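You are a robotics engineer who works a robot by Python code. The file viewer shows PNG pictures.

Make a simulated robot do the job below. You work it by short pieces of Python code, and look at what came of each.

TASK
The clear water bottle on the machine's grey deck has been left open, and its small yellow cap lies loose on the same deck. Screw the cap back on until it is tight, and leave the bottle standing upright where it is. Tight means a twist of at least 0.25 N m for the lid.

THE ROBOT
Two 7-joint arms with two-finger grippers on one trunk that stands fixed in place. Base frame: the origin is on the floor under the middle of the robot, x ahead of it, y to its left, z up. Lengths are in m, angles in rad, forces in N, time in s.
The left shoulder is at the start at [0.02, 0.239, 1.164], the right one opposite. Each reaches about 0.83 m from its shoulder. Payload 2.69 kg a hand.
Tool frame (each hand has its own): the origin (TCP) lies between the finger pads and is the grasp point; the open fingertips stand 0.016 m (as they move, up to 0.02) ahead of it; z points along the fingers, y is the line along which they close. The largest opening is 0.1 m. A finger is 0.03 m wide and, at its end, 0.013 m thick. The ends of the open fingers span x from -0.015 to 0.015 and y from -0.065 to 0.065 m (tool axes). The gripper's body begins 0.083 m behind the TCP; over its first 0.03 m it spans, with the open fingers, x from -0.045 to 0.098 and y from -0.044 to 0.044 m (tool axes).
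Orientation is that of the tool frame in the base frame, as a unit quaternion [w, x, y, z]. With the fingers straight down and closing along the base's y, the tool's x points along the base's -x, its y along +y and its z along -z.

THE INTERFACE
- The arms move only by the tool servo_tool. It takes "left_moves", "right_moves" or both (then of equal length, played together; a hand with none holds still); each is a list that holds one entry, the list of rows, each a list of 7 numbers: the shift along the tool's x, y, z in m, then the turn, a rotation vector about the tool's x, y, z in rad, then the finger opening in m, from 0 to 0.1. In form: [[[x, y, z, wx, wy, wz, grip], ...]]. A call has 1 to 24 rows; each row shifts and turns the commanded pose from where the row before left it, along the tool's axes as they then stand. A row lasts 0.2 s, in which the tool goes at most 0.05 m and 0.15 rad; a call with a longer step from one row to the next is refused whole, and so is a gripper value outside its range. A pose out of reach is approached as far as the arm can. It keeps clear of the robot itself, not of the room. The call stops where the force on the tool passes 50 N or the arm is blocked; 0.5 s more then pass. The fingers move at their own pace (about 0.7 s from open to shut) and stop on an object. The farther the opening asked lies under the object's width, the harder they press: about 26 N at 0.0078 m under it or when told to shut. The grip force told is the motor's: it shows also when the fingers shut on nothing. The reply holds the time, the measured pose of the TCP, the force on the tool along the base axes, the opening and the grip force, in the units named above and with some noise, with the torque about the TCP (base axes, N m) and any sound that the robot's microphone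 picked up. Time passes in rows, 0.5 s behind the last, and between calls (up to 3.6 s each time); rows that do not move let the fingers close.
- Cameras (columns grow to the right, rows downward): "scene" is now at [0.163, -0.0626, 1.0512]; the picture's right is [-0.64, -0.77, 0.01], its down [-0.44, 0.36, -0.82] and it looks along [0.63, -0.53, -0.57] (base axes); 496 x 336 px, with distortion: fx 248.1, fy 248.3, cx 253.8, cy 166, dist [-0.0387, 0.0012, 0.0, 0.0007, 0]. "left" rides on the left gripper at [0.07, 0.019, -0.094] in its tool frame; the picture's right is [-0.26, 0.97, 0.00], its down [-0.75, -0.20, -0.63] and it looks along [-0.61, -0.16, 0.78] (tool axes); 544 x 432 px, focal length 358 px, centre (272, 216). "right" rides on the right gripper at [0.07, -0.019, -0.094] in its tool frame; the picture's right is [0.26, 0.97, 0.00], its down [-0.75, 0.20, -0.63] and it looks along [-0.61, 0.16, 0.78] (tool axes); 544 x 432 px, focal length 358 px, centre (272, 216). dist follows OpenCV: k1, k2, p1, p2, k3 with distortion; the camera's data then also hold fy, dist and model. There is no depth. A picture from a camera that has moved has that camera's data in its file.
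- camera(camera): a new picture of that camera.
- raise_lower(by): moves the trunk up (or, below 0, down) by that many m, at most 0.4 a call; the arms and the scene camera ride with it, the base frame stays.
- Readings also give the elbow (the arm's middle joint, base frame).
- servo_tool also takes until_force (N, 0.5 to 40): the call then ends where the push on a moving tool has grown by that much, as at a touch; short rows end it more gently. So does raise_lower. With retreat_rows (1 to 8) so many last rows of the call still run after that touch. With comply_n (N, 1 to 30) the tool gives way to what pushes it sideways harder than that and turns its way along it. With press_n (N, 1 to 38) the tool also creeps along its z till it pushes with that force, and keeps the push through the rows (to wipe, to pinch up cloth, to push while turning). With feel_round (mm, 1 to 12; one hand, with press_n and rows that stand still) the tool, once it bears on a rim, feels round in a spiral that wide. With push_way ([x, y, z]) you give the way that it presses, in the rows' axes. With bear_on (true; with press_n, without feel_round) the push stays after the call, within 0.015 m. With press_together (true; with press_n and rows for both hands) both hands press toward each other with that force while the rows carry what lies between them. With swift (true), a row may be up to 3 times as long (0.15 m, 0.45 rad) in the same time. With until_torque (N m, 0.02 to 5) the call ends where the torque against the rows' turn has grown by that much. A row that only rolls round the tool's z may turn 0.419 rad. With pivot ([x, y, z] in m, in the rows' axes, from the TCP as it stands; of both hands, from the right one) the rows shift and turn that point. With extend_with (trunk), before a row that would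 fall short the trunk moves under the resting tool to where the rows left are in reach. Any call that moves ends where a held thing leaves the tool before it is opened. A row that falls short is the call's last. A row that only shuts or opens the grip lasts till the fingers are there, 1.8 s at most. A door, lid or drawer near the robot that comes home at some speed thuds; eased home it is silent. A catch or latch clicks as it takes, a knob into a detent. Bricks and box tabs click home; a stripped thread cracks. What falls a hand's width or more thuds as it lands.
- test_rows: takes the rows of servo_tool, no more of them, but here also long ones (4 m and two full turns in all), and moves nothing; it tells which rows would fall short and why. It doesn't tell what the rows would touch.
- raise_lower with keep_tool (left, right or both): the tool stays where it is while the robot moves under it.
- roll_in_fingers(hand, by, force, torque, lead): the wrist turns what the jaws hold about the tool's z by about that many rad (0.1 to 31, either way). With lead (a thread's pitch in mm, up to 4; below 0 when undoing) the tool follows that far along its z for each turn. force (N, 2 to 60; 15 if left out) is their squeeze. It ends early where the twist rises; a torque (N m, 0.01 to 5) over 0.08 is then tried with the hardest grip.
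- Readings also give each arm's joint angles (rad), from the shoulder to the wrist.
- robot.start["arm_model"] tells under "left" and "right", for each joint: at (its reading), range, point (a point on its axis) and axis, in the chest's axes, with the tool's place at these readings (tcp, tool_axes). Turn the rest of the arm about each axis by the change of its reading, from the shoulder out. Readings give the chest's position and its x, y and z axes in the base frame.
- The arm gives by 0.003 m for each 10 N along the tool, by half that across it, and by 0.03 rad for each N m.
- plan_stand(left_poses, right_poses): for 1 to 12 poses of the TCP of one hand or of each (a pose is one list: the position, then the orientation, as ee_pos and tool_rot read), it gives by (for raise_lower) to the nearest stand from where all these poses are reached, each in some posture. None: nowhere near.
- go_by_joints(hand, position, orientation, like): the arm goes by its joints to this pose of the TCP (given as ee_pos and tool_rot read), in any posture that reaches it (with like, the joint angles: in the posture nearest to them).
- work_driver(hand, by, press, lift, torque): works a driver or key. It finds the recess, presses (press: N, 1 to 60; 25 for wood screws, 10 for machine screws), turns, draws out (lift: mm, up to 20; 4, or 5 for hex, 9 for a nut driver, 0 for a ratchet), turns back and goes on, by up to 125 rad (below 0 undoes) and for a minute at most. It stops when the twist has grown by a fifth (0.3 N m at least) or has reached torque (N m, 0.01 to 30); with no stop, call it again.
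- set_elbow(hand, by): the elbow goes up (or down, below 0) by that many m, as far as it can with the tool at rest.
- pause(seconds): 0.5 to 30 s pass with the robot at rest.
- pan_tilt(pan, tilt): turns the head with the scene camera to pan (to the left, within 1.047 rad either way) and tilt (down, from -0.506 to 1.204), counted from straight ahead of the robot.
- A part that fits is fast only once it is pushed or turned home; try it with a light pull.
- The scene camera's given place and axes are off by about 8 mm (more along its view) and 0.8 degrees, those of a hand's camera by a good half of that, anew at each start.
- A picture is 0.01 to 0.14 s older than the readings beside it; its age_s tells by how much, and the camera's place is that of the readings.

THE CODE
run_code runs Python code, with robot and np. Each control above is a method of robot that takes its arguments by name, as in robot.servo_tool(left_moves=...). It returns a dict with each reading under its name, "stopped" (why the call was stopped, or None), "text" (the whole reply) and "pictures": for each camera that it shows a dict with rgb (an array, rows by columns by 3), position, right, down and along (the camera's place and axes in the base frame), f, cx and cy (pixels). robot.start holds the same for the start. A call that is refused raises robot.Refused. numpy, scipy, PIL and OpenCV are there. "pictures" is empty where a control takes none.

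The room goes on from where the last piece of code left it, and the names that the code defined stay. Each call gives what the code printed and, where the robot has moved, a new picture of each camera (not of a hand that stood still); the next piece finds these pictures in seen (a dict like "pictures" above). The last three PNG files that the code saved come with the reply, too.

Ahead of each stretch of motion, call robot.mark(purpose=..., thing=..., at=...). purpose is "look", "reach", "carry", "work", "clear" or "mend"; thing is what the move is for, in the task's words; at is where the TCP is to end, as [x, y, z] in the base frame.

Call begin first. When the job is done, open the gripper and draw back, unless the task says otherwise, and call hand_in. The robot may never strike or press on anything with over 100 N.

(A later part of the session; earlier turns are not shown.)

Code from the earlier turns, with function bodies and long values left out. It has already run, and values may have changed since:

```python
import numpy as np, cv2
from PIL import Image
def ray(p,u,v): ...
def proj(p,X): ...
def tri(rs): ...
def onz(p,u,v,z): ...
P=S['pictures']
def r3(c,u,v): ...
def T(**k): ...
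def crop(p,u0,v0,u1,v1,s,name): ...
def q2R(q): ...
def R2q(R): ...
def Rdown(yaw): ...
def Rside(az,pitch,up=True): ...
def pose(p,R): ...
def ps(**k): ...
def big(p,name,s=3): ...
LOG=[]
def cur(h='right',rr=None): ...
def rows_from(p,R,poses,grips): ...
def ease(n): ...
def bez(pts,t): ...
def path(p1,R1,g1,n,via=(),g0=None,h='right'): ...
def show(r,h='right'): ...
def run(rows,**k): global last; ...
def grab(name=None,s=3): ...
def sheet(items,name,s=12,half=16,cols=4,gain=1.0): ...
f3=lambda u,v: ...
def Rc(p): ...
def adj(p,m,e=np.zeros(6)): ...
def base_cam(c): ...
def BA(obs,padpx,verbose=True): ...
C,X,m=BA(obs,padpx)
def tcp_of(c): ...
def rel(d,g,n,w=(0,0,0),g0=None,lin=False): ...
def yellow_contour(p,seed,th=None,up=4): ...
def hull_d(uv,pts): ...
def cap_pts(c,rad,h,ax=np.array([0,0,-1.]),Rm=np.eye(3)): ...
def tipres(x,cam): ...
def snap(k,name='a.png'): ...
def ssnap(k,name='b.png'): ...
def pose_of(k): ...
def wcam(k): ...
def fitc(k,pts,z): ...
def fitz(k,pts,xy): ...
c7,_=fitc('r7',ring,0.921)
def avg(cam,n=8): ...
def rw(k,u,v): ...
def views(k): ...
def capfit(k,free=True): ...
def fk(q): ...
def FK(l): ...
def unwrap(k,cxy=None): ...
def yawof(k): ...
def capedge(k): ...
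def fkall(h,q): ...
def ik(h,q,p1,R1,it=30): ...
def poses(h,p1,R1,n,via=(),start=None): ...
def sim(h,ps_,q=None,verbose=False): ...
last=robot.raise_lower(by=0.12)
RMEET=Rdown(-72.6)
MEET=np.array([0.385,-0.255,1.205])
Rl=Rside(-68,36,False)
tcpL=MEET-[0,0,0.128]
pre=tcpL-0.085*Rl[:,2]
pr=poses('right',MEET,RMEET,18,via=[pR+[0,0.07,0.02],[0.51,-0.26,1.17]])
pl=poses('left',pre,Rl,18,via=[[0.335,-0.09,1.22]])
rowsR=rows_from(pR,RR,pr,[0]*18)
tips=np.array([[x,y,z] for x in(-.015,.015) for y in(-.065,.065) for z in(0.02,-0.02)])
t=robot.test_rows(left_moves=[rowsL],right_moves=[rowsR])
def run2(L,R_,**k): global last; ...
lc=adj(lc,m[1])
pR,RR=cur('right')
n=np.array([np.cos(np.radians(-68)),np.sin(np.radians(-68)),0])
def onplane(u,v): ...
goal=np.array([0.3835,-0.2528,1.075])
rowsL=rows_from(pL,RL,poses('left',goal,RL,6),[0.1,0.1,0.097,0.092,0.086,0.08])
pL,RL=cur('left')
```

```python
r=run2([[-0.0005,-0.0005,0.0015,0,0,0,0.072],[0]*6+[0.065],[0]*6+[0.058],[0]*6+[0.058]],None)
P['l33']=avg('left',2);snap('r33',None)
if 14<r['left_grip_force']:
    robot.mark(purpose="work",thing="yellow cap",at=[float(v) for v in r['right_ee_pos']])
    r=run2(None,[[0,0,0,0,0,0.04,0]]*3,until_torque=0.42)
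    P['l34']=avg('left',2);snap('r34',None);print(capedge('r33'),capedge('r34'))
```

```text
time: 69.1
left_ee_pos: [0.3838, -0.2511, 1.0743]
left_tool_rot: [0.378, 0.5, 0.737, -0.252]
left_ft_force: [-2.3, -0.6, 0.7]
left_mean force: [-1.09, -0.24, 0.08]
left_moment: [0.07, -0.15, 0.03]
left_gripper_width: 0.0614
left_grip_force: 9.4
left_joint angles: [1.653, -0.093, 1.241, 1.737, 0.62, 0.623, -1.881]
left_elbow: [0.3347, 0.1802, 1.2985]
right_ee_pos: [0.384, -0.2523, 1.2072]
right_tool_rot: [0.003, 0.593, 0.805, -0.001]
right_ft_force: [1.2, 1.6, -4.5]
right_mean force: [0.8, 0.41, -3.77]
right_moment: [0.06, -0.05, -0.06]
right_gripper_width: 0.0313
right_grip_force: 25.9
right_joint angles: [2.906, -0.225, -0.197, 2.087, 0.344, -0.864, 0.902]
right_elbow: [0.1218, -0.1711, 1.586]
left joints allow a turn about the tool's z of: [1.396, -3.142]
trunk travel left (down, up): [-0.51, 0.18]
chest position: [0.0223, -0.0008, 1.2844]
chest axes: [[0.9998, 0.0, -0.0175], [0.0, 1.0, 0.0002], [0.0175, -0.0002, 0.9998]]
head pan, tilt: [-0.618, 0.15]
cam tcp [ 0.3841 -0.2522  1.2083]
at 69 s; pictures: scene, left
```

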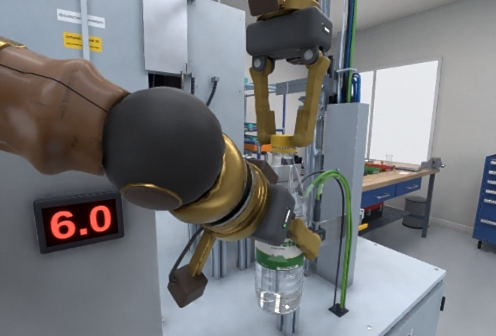

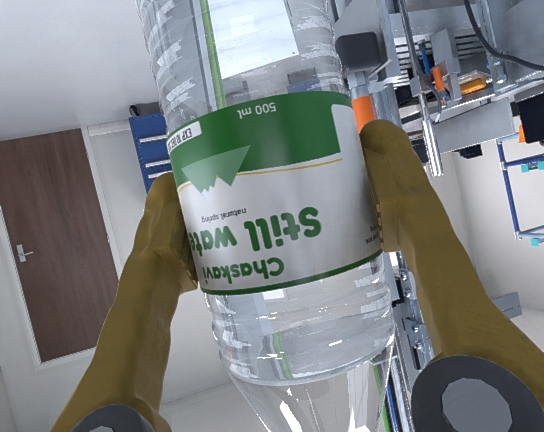

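```python
r=run2([[0,-0.0006,0,0,0,0,0.0545],[0]*6+[0.0545]],None)
P['l33']=avg('left',2);snap('r33',None)
if 14<r['left_grip_force']:
    robot.mark(purpose="work",thing="yellow cap",at=[float(v) for v in r['right_ee_pos']])
    r=run2(None,[[0,0,0,0,0,0.04,0]]*3,until_torque=0.42)
    P['l34']=avg('left',2);snap('r34',None);print(capedge('r33'),capedge('r34'))
    Image.fromarray(np.vstack([np.hstack([P[k]['rgb'][60:320,130:420] for k in kk]) for kk in(('l33','l34'),('r33','r34'))])).resize((1450,1300),Image.BICUBIC).save('a.png')
```

```text
time: 70.6
left_ee_pos: [0.3822, -0.2527, 1.0748]
left_tool_rot: [0.378, 0.499, 0.738, -0.251]
left_ft_force: [-0.9, -1.0, 1.1]
left_moment: [0.03, -0.02, 0.04]
left_gripper_width: 0.0604
left_grip_force: 14.9
left_joint angles: [1.653, -0.098, 1.241, 1.737, 0.616, 0.632, -1.876]
left_elbow: [0.341, 0.1789, 1.2982]
right_ee_pos: [0.3846, -0.2521, 1.2072]
right_tool_rot: [0.003, 0.592, 0.806, -0.003]
right_ft_force: [0.3, -0.5, -5.4]
right_moment: [-0.05, 0.06, -0.06]
right_gripper_width: 0.0313
right_grip_force: 25.4
right_joint angles: [2.904, -0.227, -0.199, 2.087, 0.342, -0.867, 0.902]
right_elbow: [0.1218, -0.1711, 1.586]
left joints allow a turn about the tool's z of: [1.396, -3.142]
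trunk travel left (down, up): [-0.51, 0.18]
chest position: [0.0223, -0.0008, 1.2844]
chest axes: [[0.9998, 0.0, -0.0175], [0.0, 1.0, 0.0002], [0.0175, -0.0002, 0.9998]]
head pan, tilt: [-0.618, 0.15]
cam tcp [ 0.384  -0.2534  1.2075]
time: 71.6
left_ee_pos: [0.383, -0.2521, 1.0758]
left_tool_rot: [0.38, 0.503, 0.734, -0.252]
left_ft_force: [0.1, 1.6, 0.7]
left_moment: [-0.02, -0.26, -0.29]
left_gripper_width: 0.0599
left_grip_force: 14.2
left_joint angles: [1.651, -0.093, 1.239, 1.74, 0.609, 0.621, -1.881]
left_elbow: [0.3361, 0.1796, 1.3023]
right_ee_pos: [0.3836, -0.2533, 1.2068]
right_tool_rot: [0.003, 0.635, 0.773, -0.003]
right_ft_force: [0.2, -0.7, -5.3]
right_moment: [-0.11, 0.24, 0.31]
right_gripper_width: 0.0313
right_grip_force: 26.1
right_joint angles: [2.896, -0.253, -0.216, 2.084, 0.377, -0.88, 0.977]
right_elbow: [0.1254, -0.1632, 1.5795]
right joints allow a turn about the tool's z of: [0.524, -5.236]
trunk travel left (down, up): [-0.51, 0.18]
chest position: [0.0224, -0.0007, 1.2844]
chest axes: [[0.9998, 0.0, -0.0175], [0.0, 1.0, 0.0], [0.0175, 0.0, 0.9998]]
head pan, tilt: [-0.618, 0.15]
cam tcp [ 0.3836 -0.2523  1.2071]
226.13178294573643 225.55584415584417
at 72 s; pictures: scene, right, a.png
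```

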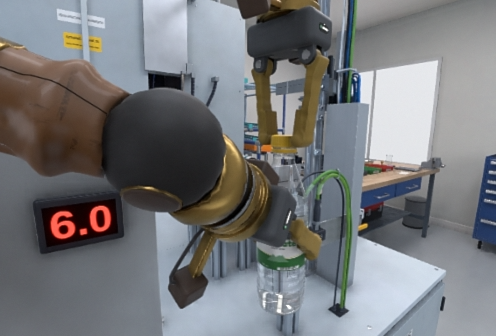

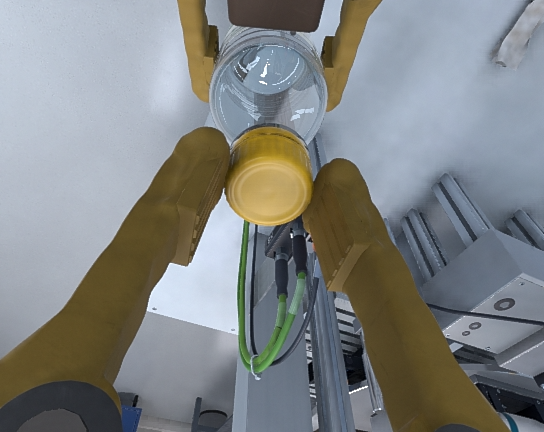

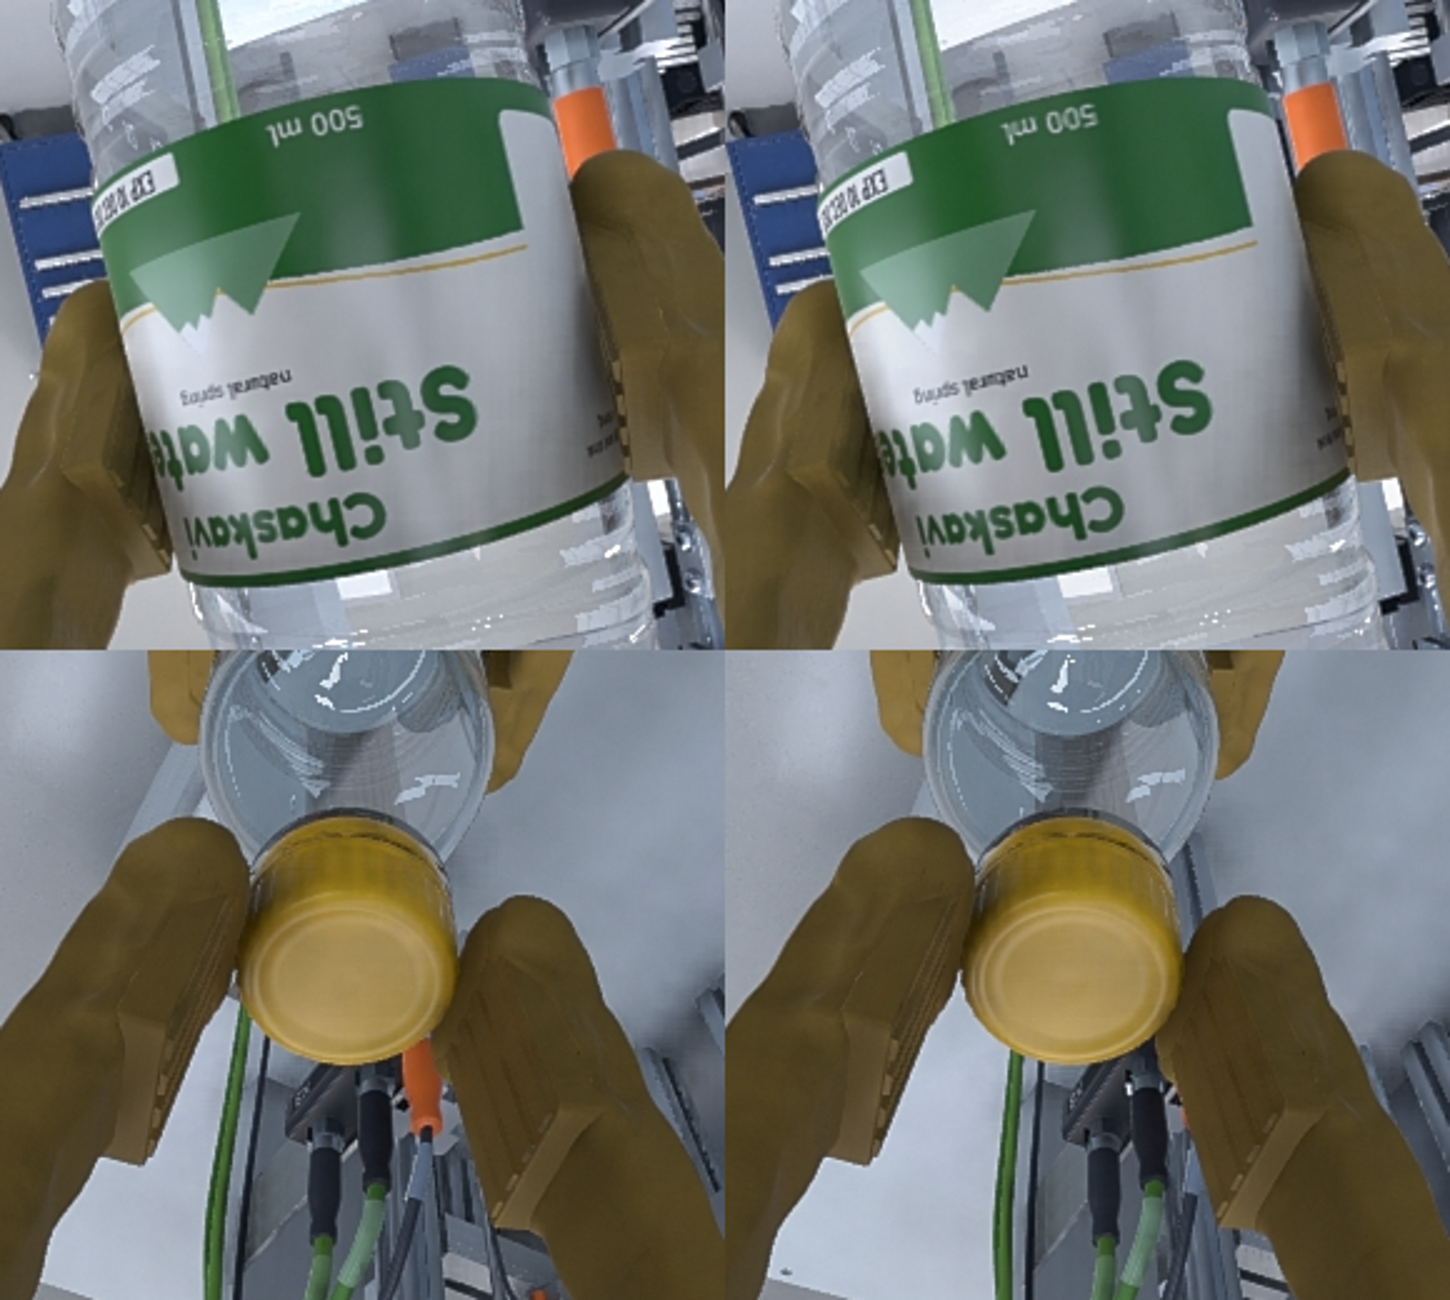

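```python
r=run2([[0]*6+[0.0512]]*4,[[0]*7]+[[0,0,0,0,0,0.03,0]]*3,until_torque=0.2)
P['l35']=avg('left',2);snap('r35',None);print(capedge('r35'))
Image.fromarray(np.vstack([np.hstack([P[k]['rgb'][60:320,130:420] for k in kk]) for kk in(('l34','l35'),('r34','r35'))])).resize((1450,1300),Image.BICUBIC).save('a.png')
```

```text
time: 72.9
left_ee_pos: [0.3819, -0.2517, 1.0754]
left_tool_rot: [0.377, 0.503, 0.735, -0.255]
left_ft_force: [-0.6, 1.2, 0.3]
left_moment: [0.03, -0.16, -0.4]
left_gripper_width: 0.0597
left_grip_force: 23.1
left_joint angles: [1.656, -0.091, 1.237, 1.74, 0.62, 0.614, -1.883]
left_elbow: [0.3377, 0.1842, 1.3019]
right_ee_pos: [0.3842, -0.2527, 1.2058]
right_tool_rot: [0.0, 0.669, 0.744, -0.002]
right_ft_force: [0.2, -0.1, -4.4]
right_moment: [-0.08, 0.14, 0.37]
right_gripper_width: 0.0313
right_grip_force: 26.3
right_joint angles: [2.897, -0.234, -0.204, 2.079, 0.353, -0.88, 1.091]
right_elbow: [0.1231, -0.17, 1.5813]
left joints allow a turn about the tool's z of: [1.396, -3.142]
right joints allow a turn about the tool's z of: [0.524, -5.411]
trunk travel left (down, up): [-0.51, 0.18]
chest position: [0.022, -0.0, 1.2839]
chest axes: [[0.9998, 0.0, -0.0174], [0.0, 1.0, 0.0003], [0.0174, -0.0003, 0.9998]]
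head pan, tilt: [-0.618, 0.15]
cam tcp [ 0.3842 -0.2534  1.2066]
225.88524590163934
at 73 s; pictures: scene, right, a.png
```

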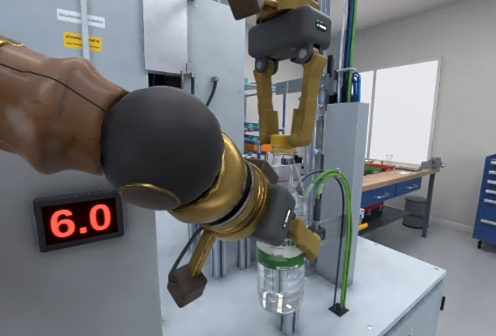

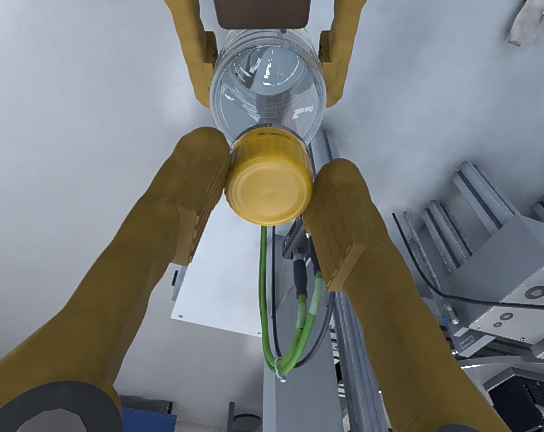

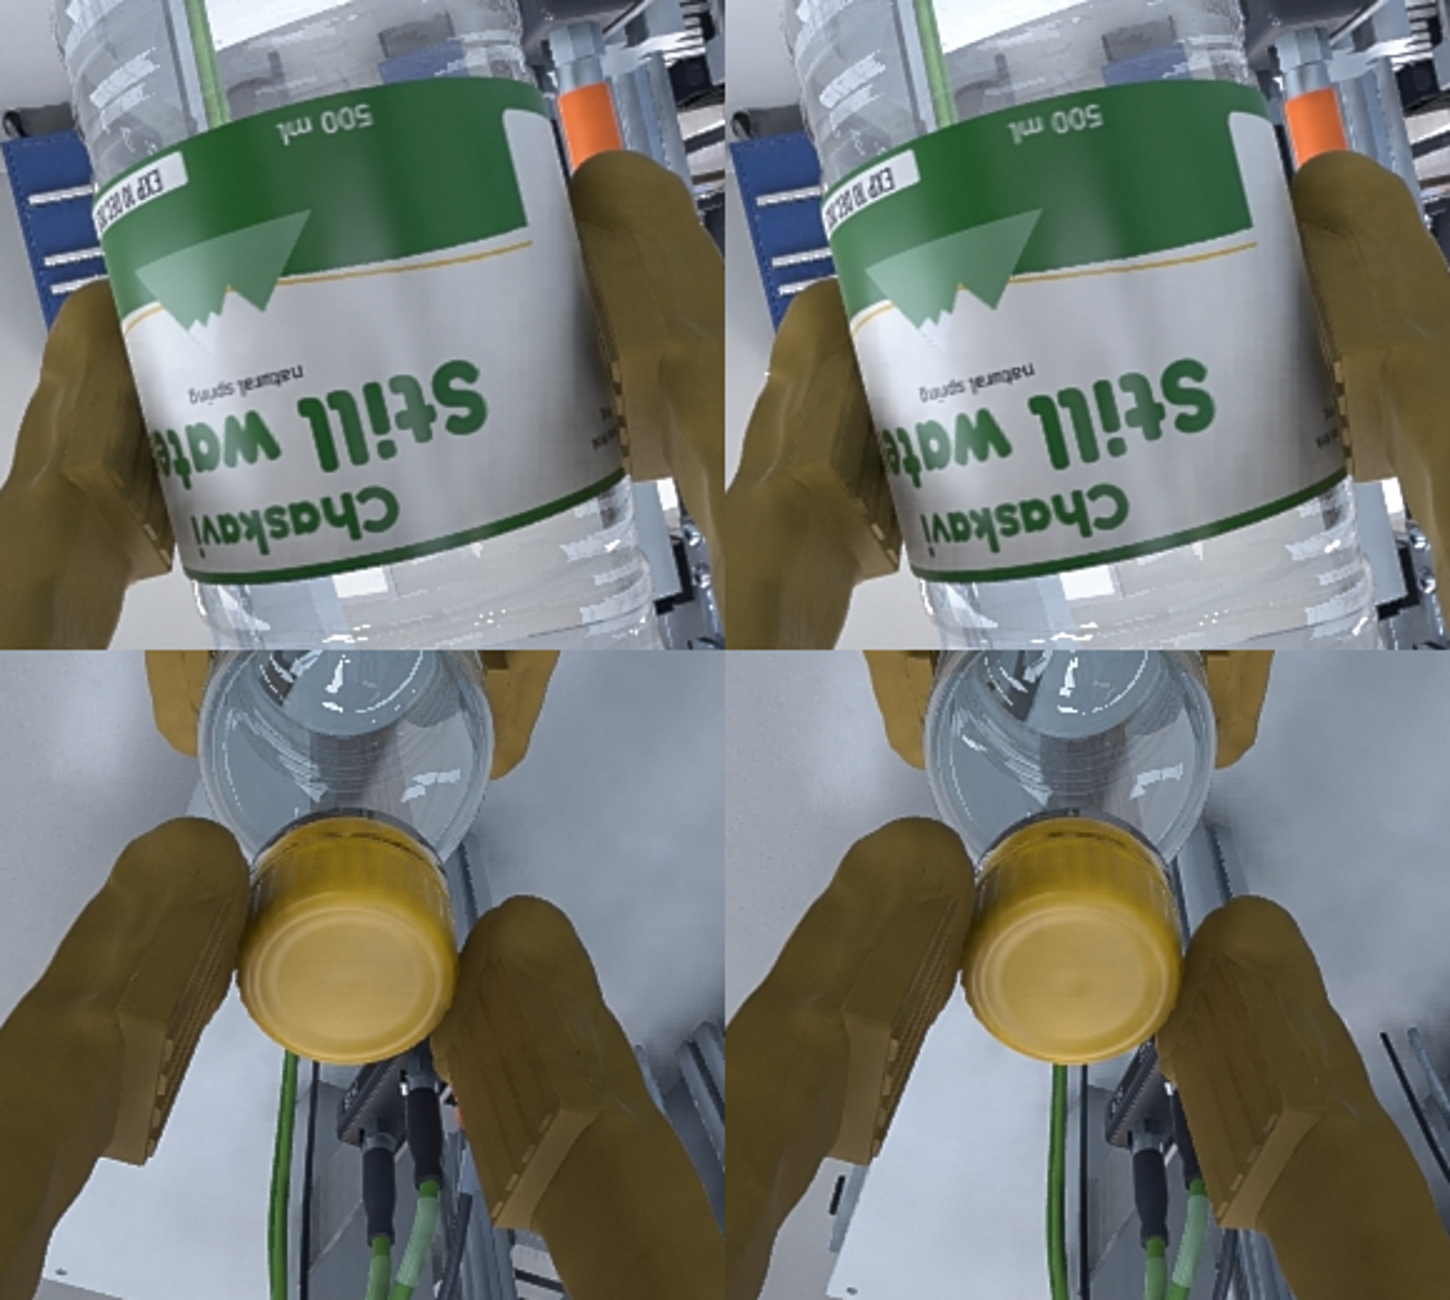

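```python
pL,RL=cur('left');pR,RR=cur('right')
endL=pL-0.17*RL[:,2]+[0,0,0.01]
endR=np.array([0.5725,-0.3495,0.968])
pl=[(pL,RL)]*2+poses('left',endL,RL,9);pl+=[pl[-1]]*(24-len(pl))
gl=[0.07,0.09]+[0.1]*22
pr=[(pR,RR)]*7+poses('right',endR,Rdown(-80),17,via=[[0.52,-0.255,1.14],[0.578,-0.29,1.02]])
rowsL=rows_from(pL,RL,pl,gl);rowsR=rows_from(pR,RR,pr,[0]*24)
print([p.round(3) for p,_ in pr[7:]]);print(sim('left',pl)[1][[2,6,10]],sim('right',pr)[1][-1])
t=robot.test_rows(left_moves=[rowsL],right_moves=[rowsR]);print(t['text'])
if 'every' in t['text']:
    robot.mark(purpose="carry",thing="water bottle",at=[0.5715,-0.3503,0.948])
    r=run2(rowsL,rowsR);snap('r36','a.png');print(capedge('r36'));ssnap('scene36')
```

```text
[array([ 0.396, -0.253,  1.2  ]), array([ 0.412, -0.254,  1.191]), array([ 0.43 , -0.255,  1.18 ]), array([ 0.449, -0.257,  1.166]), array([ 0.47, -0.26,  1.15]), array([ 0.489, -0.264,  1.132]), array([ 0.508, -0.27 ,  1.112]), array([ 0.524, -0.276,  1.092]), array([ 0.538, -0.284,  1.072]), array([ 0.55 , -0.292,  1.052]), array([ 0.559, -0.301,  1.033]), array([ 0.565, -0.311,  1.016]), array([ 0.569, -0.32 ,  1.002]), array([ 0.572, -0.329,  0.989]), array([ 0.573, -0.337,  0.98 ]), array([ 0.573, -0.344,  0.973]), array([ 0.572, -0.35 ,  0.968])]
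[[0.361  0.19   1.3013]
 [0.3586 0.2536 1.3474]
 [0.3394 0.3094 1.3894]] [ 0.3538 -0.2703  1.3611]
every row is in reach
time: 79.2
left_ee_pos: [0.3315, -0.1229, 1.1841]
left_tool_rot: [0.376, 0.499, 0.738, -0.255]
left_ft_force: [0.6, -0.6, -0.2]
left_moment: [-0.01, 0.02, -0.02]
left_gripper_width: 0.0995
left_grip_force: 0.1
left_joint angles: [1.965, 0.305, 1.335, 2.299, 0.799, 0.71, -1.819]
left_elbow: [0.3147, 0.3087, 1.3986]
right_ee_pos: [0.572, -0.3525, 0.9692]
right_tool_rot: [0.004, 0.649, 0.761, -0.002]
right_ft_force: [-0.2, -0.8, -4.3]
right_moment: [0.01, -0.02, 0.0]
right_gripper_width: 0.0313
right_grip_force: 25.9
right_joint angles: [1.932, 0.073, -0.271, 1.157, 0.318, -0.789, 1.023]
right_elbow: [0.3301, -0.2719, 1.3692]
left joints allow a turn about the tool's z of: [3.491, -5.411]
right joints allow a turn about the tool's z of: [2.269, -4.538]
trunk travel left (down, up): [-0.51, 0.18]
chest position: [0.0223, 0.0001, 1.2837]
chest axes: [[0.9998, 0.0, -0.0177], [0.0, 1.0, 0.0002], [0.0177, -0.0002, 0.9998]]
head pan, tilt: [-0.618, 0.15]
cam tcp [ 0.5728 -0.3518  0.9705]
225.38483146067415
at 79 s; pictures: scene, right, left, a.png, b.png
```

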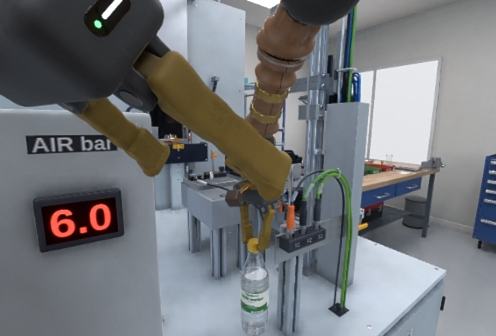

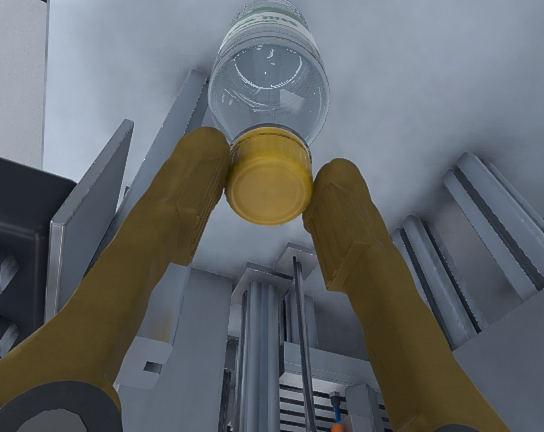

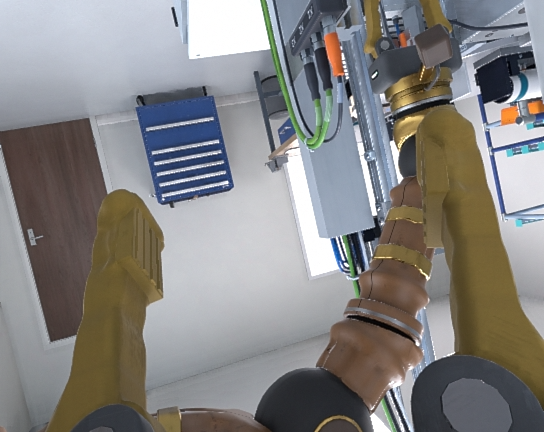

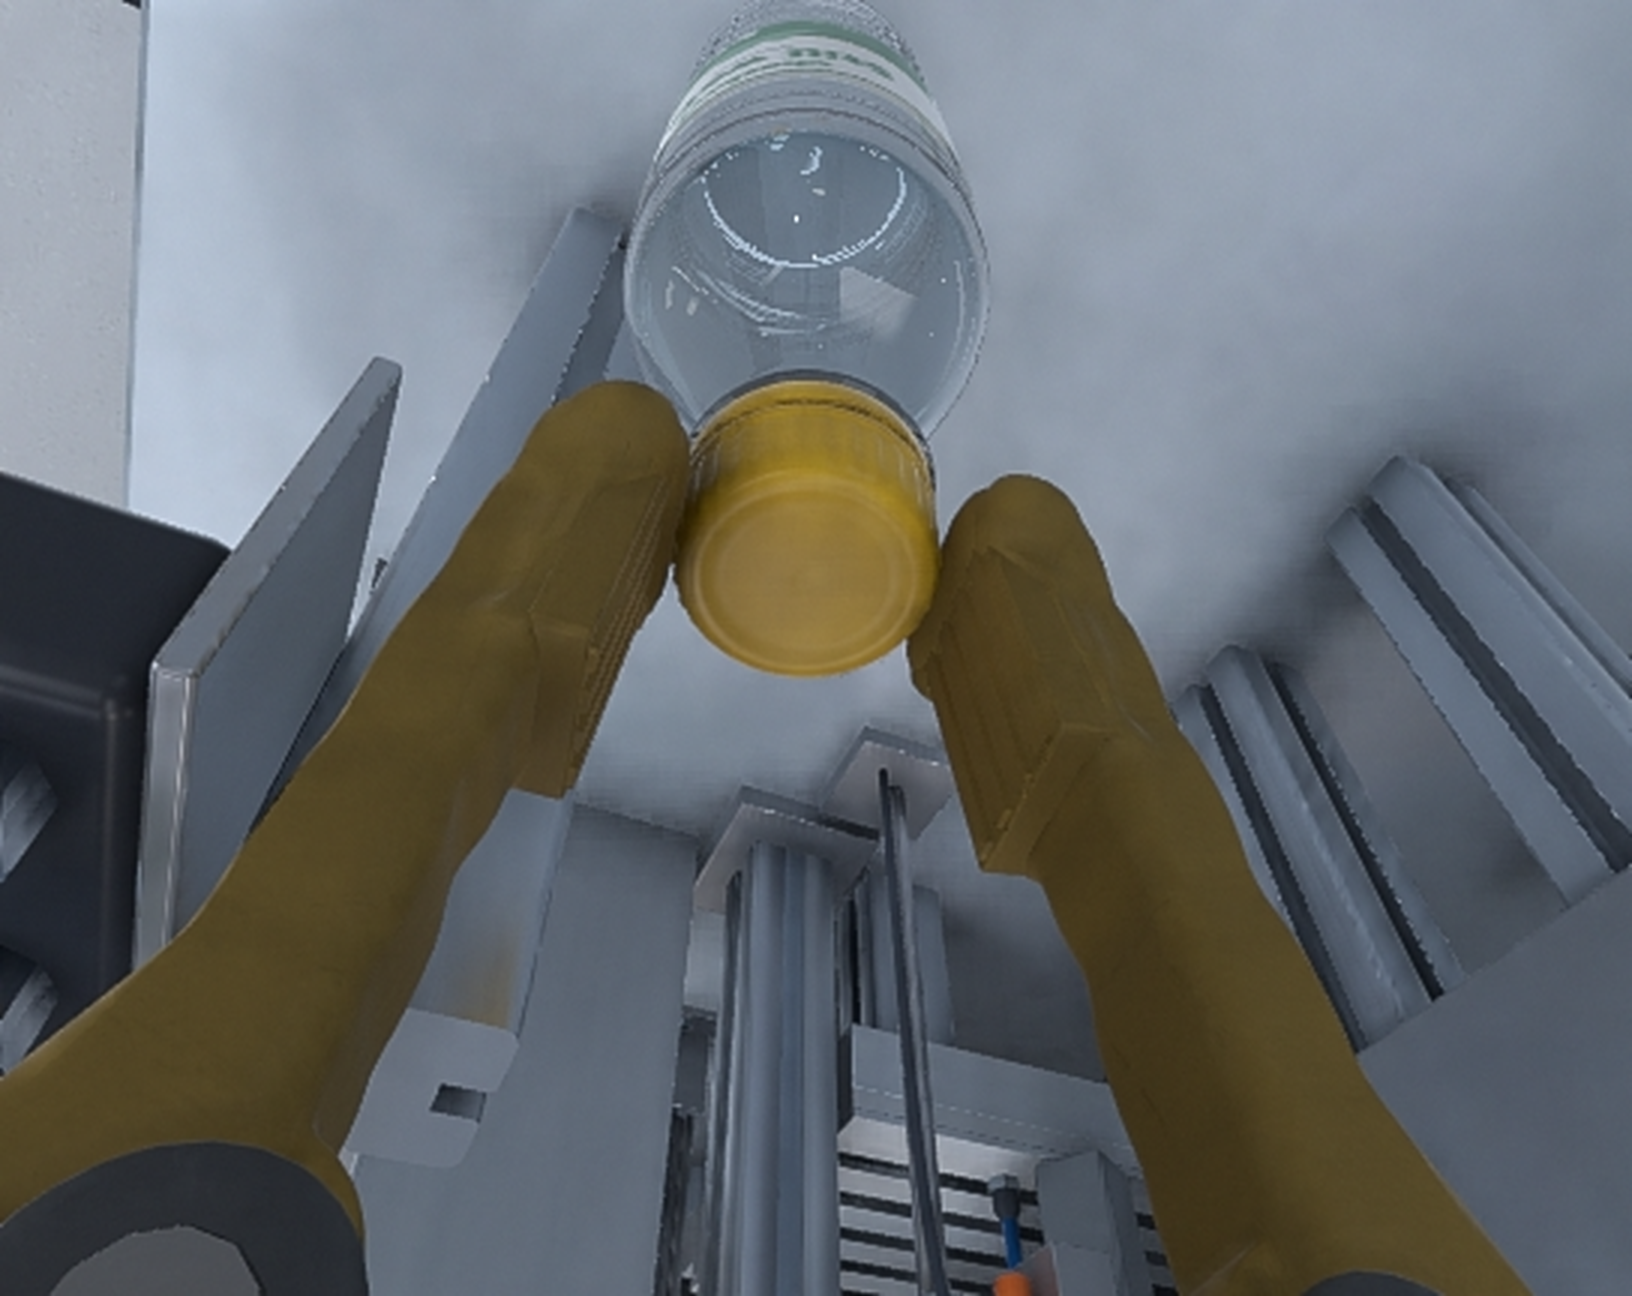

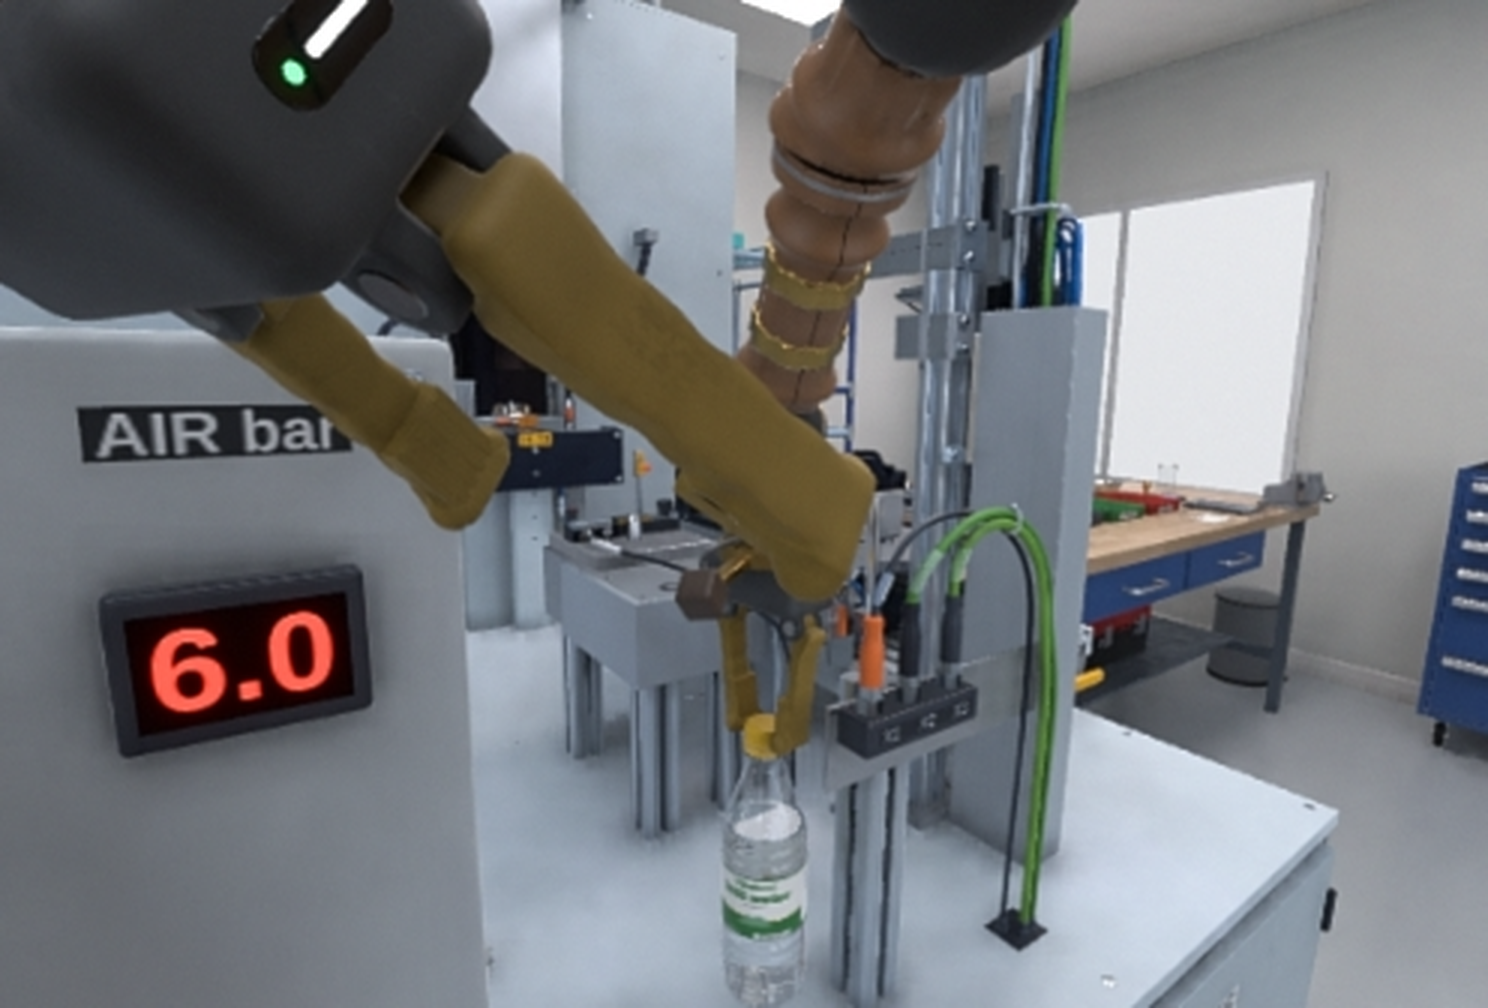

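```python
rows=rel([0,0.002,-0.017],0,4,lin=True)+rel([0,0,-0.011],0,10,lin=True)
r=run(rows,until_force=5.5);snap('r37',None);print(capedge('r37'))
```

```text
time: 82.0
right_ee_pos: [0.5747, -0.3537, 0.9488]
right_tool_rot: [0.004, 0.649, 0.761, -0.002]
right_ft_force: [-1.0, 0.5, -3.2]
right_moment: [-0.05, -0.01, 0.0]
right_gripper_width: 0.0313
right_grip_force: 26.2
right_joint angles: [1.878, 0.08, -0.264, 1.119, 0.323, -0.771, 1.026]
right_elbow: [0.3331, -0.2699, 1.351]
right joints allow a turn about the tool's z of: [2.269, -4.538]
chest position: [0.0223, 0.0002, 1.2837]
chest axes: [[0.9998, 0.0, -0.0176], [0.0, 1.0, 0.0001], [0.0176, -0.0001, 0.9998]]
stopped in row 11 (right hand): the force on the tool changed by as much as was asked; the commanded pose now lies on the row's line, as far along as the tool got
cam tcp [ 0.5734 -0.3519  0.9493]
225.29461756373937
at 82 s; pictures: scene, right
```

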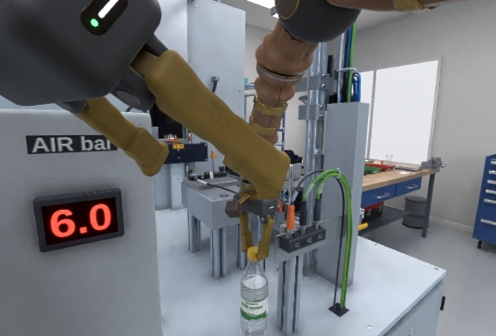

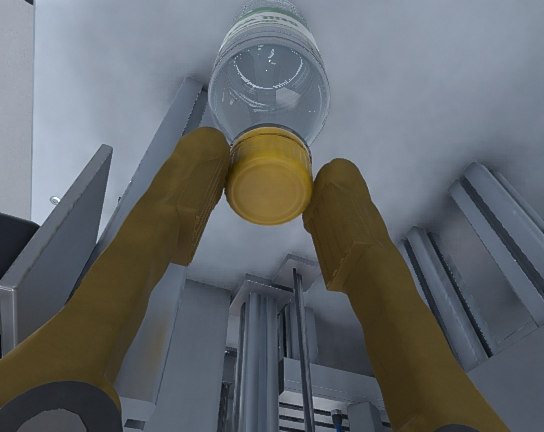

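```python
r=run([[0,0,0.0017,0,0,0,0],[0]*7,[0]*7])
if r['right_mean force'][2]>-2:
    endR=np.array([0.50,-0.275,1.09])
    robot.mark(purpose="clear",thing="water bottle",at=[float(v) for v in endR])
    pR,RR=cur('right')
    pr=[(pR,RR)]*2+poses('right',endR,RR,10,via=[pR+[0,0,0.06],pR+[0,0.01,0.11]])
    print([p.round(3) for p,_ in pr])
    rows=rows_from(pR,RR,pr,[0.044]*7+[0.05,0.06,0.07,0.08,0.08])
    t=robot.test_rows(right_moves=[rows]);print(t['text'])
    if 'every' in t['text']:
        r=run(rows);snap('r38','a.png');ssnap('scene38')
```

```text
time: 82.8
right_ee_pos: [0.5752, -0.3538, 0.9488]
right_tool_rot: [0.002, 0.648, 0.761, -0.001]
right_ft_force: [0.0, -0.8, 1.0]
right_mean force: [-0.36, -1.02, 0.08]
right_moment: [-0.13, 0.14, -0.02]
right_gripper_width: 0.0313
right_grip_force: 26.2
right_joint angles: [1.874, 0.082, -0.262, 1.11, 0.321, -0.777, 1.025]
right_elbow: [0.3357, -0.2749, 1.3512]
right joints allow a turn about the tool's z of: [2.269, -4.538]
chest position: [0.022, 0.0003, 1.2838]
chest axes: [[0.9998, 0.0, -0.0174], [0.0, 1.0, 0.0001], [0.0174, -0.0001, 0.9998]]
[array([ 0.575, -0.354,  0.949]), array([ 0.575, -0.354,  0.949]), array([ 0.575, -0.354,  0.959]), array([ 0.575, -0.353,  0.974]), array([ 0.574, -0.351,  0.992]), array([ 0.571, -0.347,  1.011]), array([ 0.566, -0.34 ,  1.03 ]), array([ 0.557, -0.33 ,  1.048]), array([ 0.543, -0.316,  1.063]), array([ 0.528, -0.301,  1.076]), array([ 0.512, -0.286,  1.085]), array([ 0.5  , -0.275,  1.09 ])]
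every row is in reach
time: 86.5
right_ee_pos: [0.4984, -0.2727, 1.0845]
right_tool_rot: [0.004, 0.648, 0.762, 0.0]
right_ft_force: [0.4, -0.3, 0.0]
right_moment: [-0.01, 0.0, 0.01]
right_gripper_width: 0.08
right_grip_force: 0.1
right_joint angles: [2.388, -0.119, -0.216, 1.691, 0.351, -0.724, 1.07]
right_elbow: [0.261, -0.2075, 1.4981]
right joints allow a turn about the tool's z of: [1.047, -5.061]
chest position: [0.0221, 0.0002, 1.2837]
chest axes: [[0.9998, 0.0, -0.0175], [0.0, 1.0, 0.0002], [0.0175, -0.0002, 0.9998]]
cam tcp [ 0.4998 -0.2721  1.0854]
at 86 s; pictures: scene, right, a.png, b.png
```

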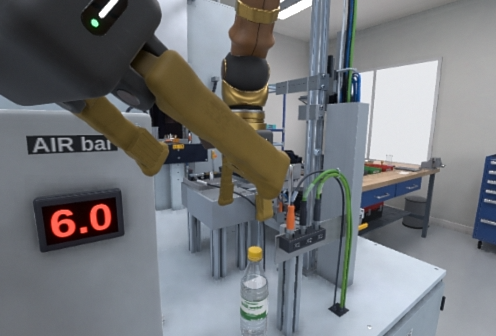

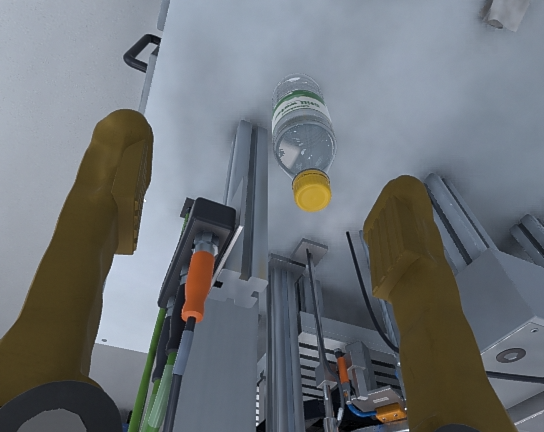

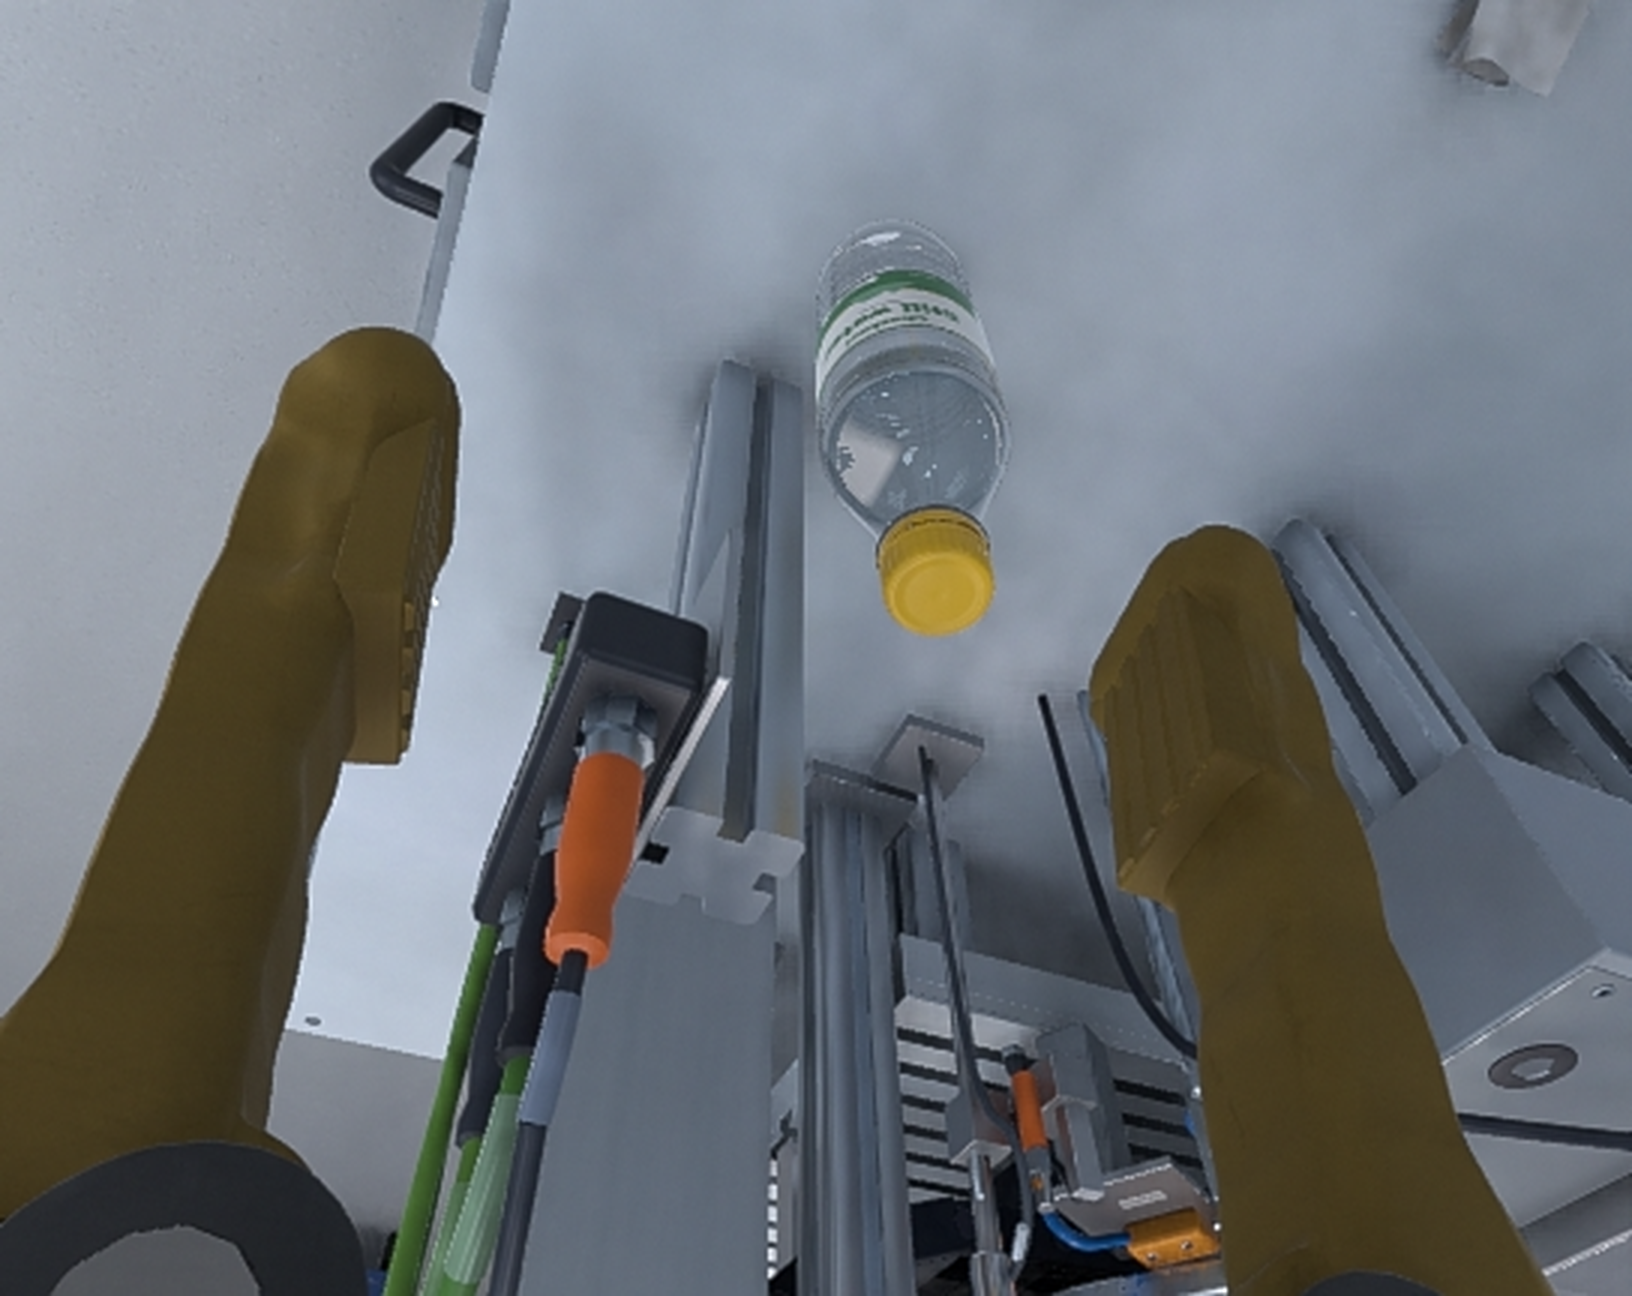

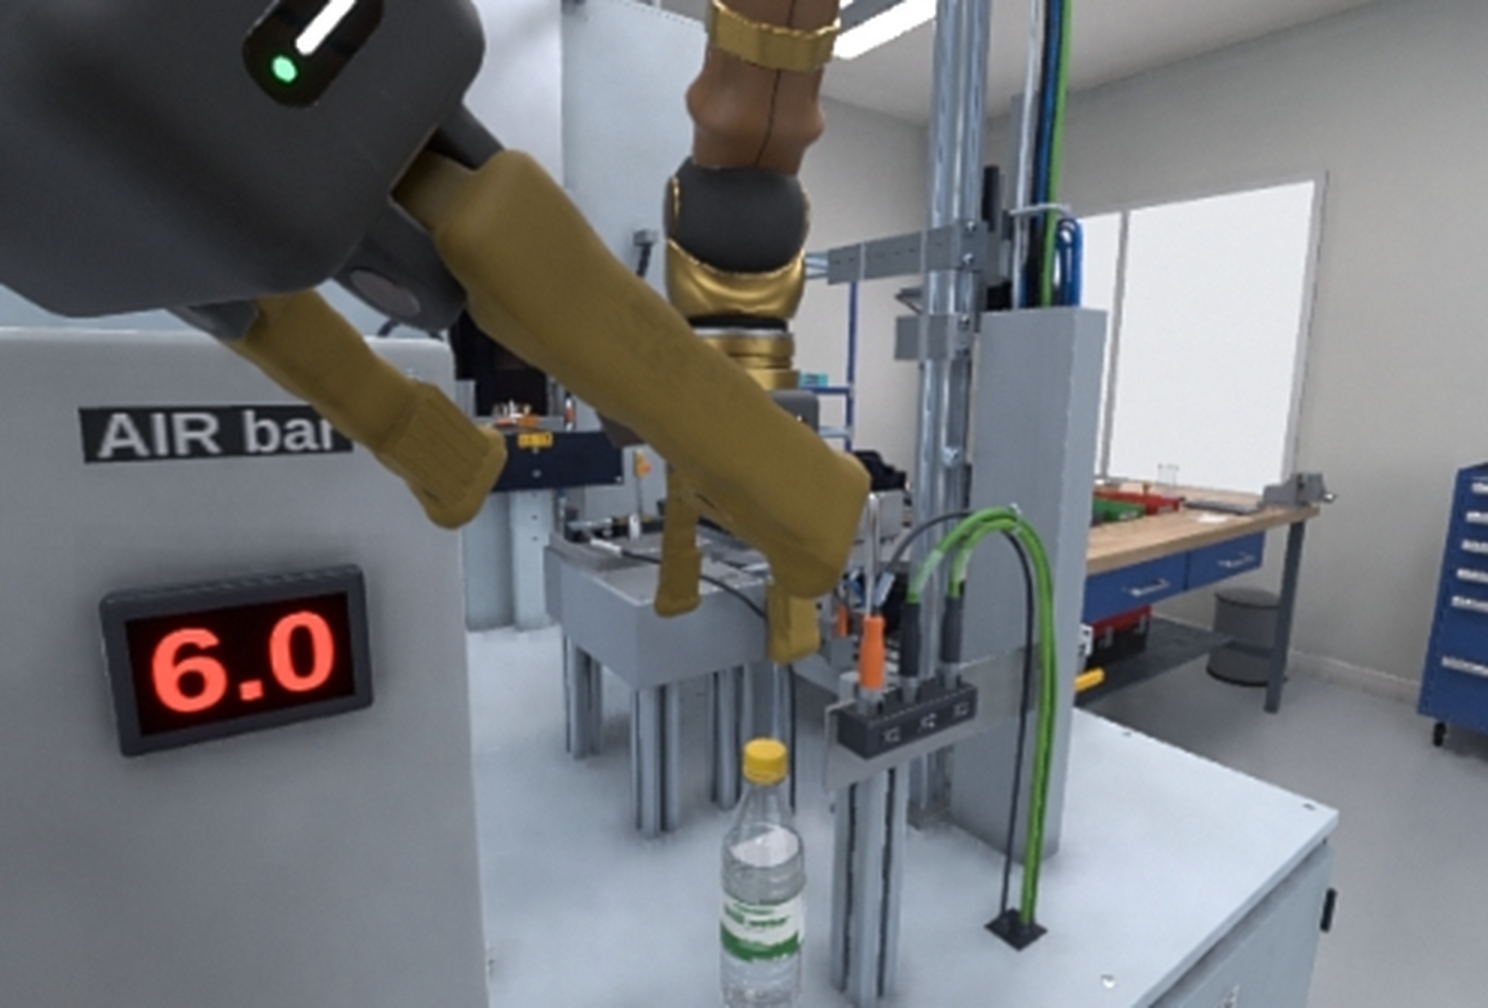

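```python
o,d=rw('r38',939,592);c=o+d*(0.941-o[2])/d[2];print(c,'start',c7[:2],'shift',np.linalg.norm(c[:2]-c7[:2]))
print([l['text'] for l in LOG if 'sound' in l['text'].lower() or 'heard' in l['text'].lower()])
```

```text
[ 0.5758 -0.3543  0.941 ] start [ 0.5737 -0.3513] shift 0.003661710573407549
[]
at 86 s; pictures: none, as the robot has not moved
```

Request:
hand_in()

```text
Handed in.
```

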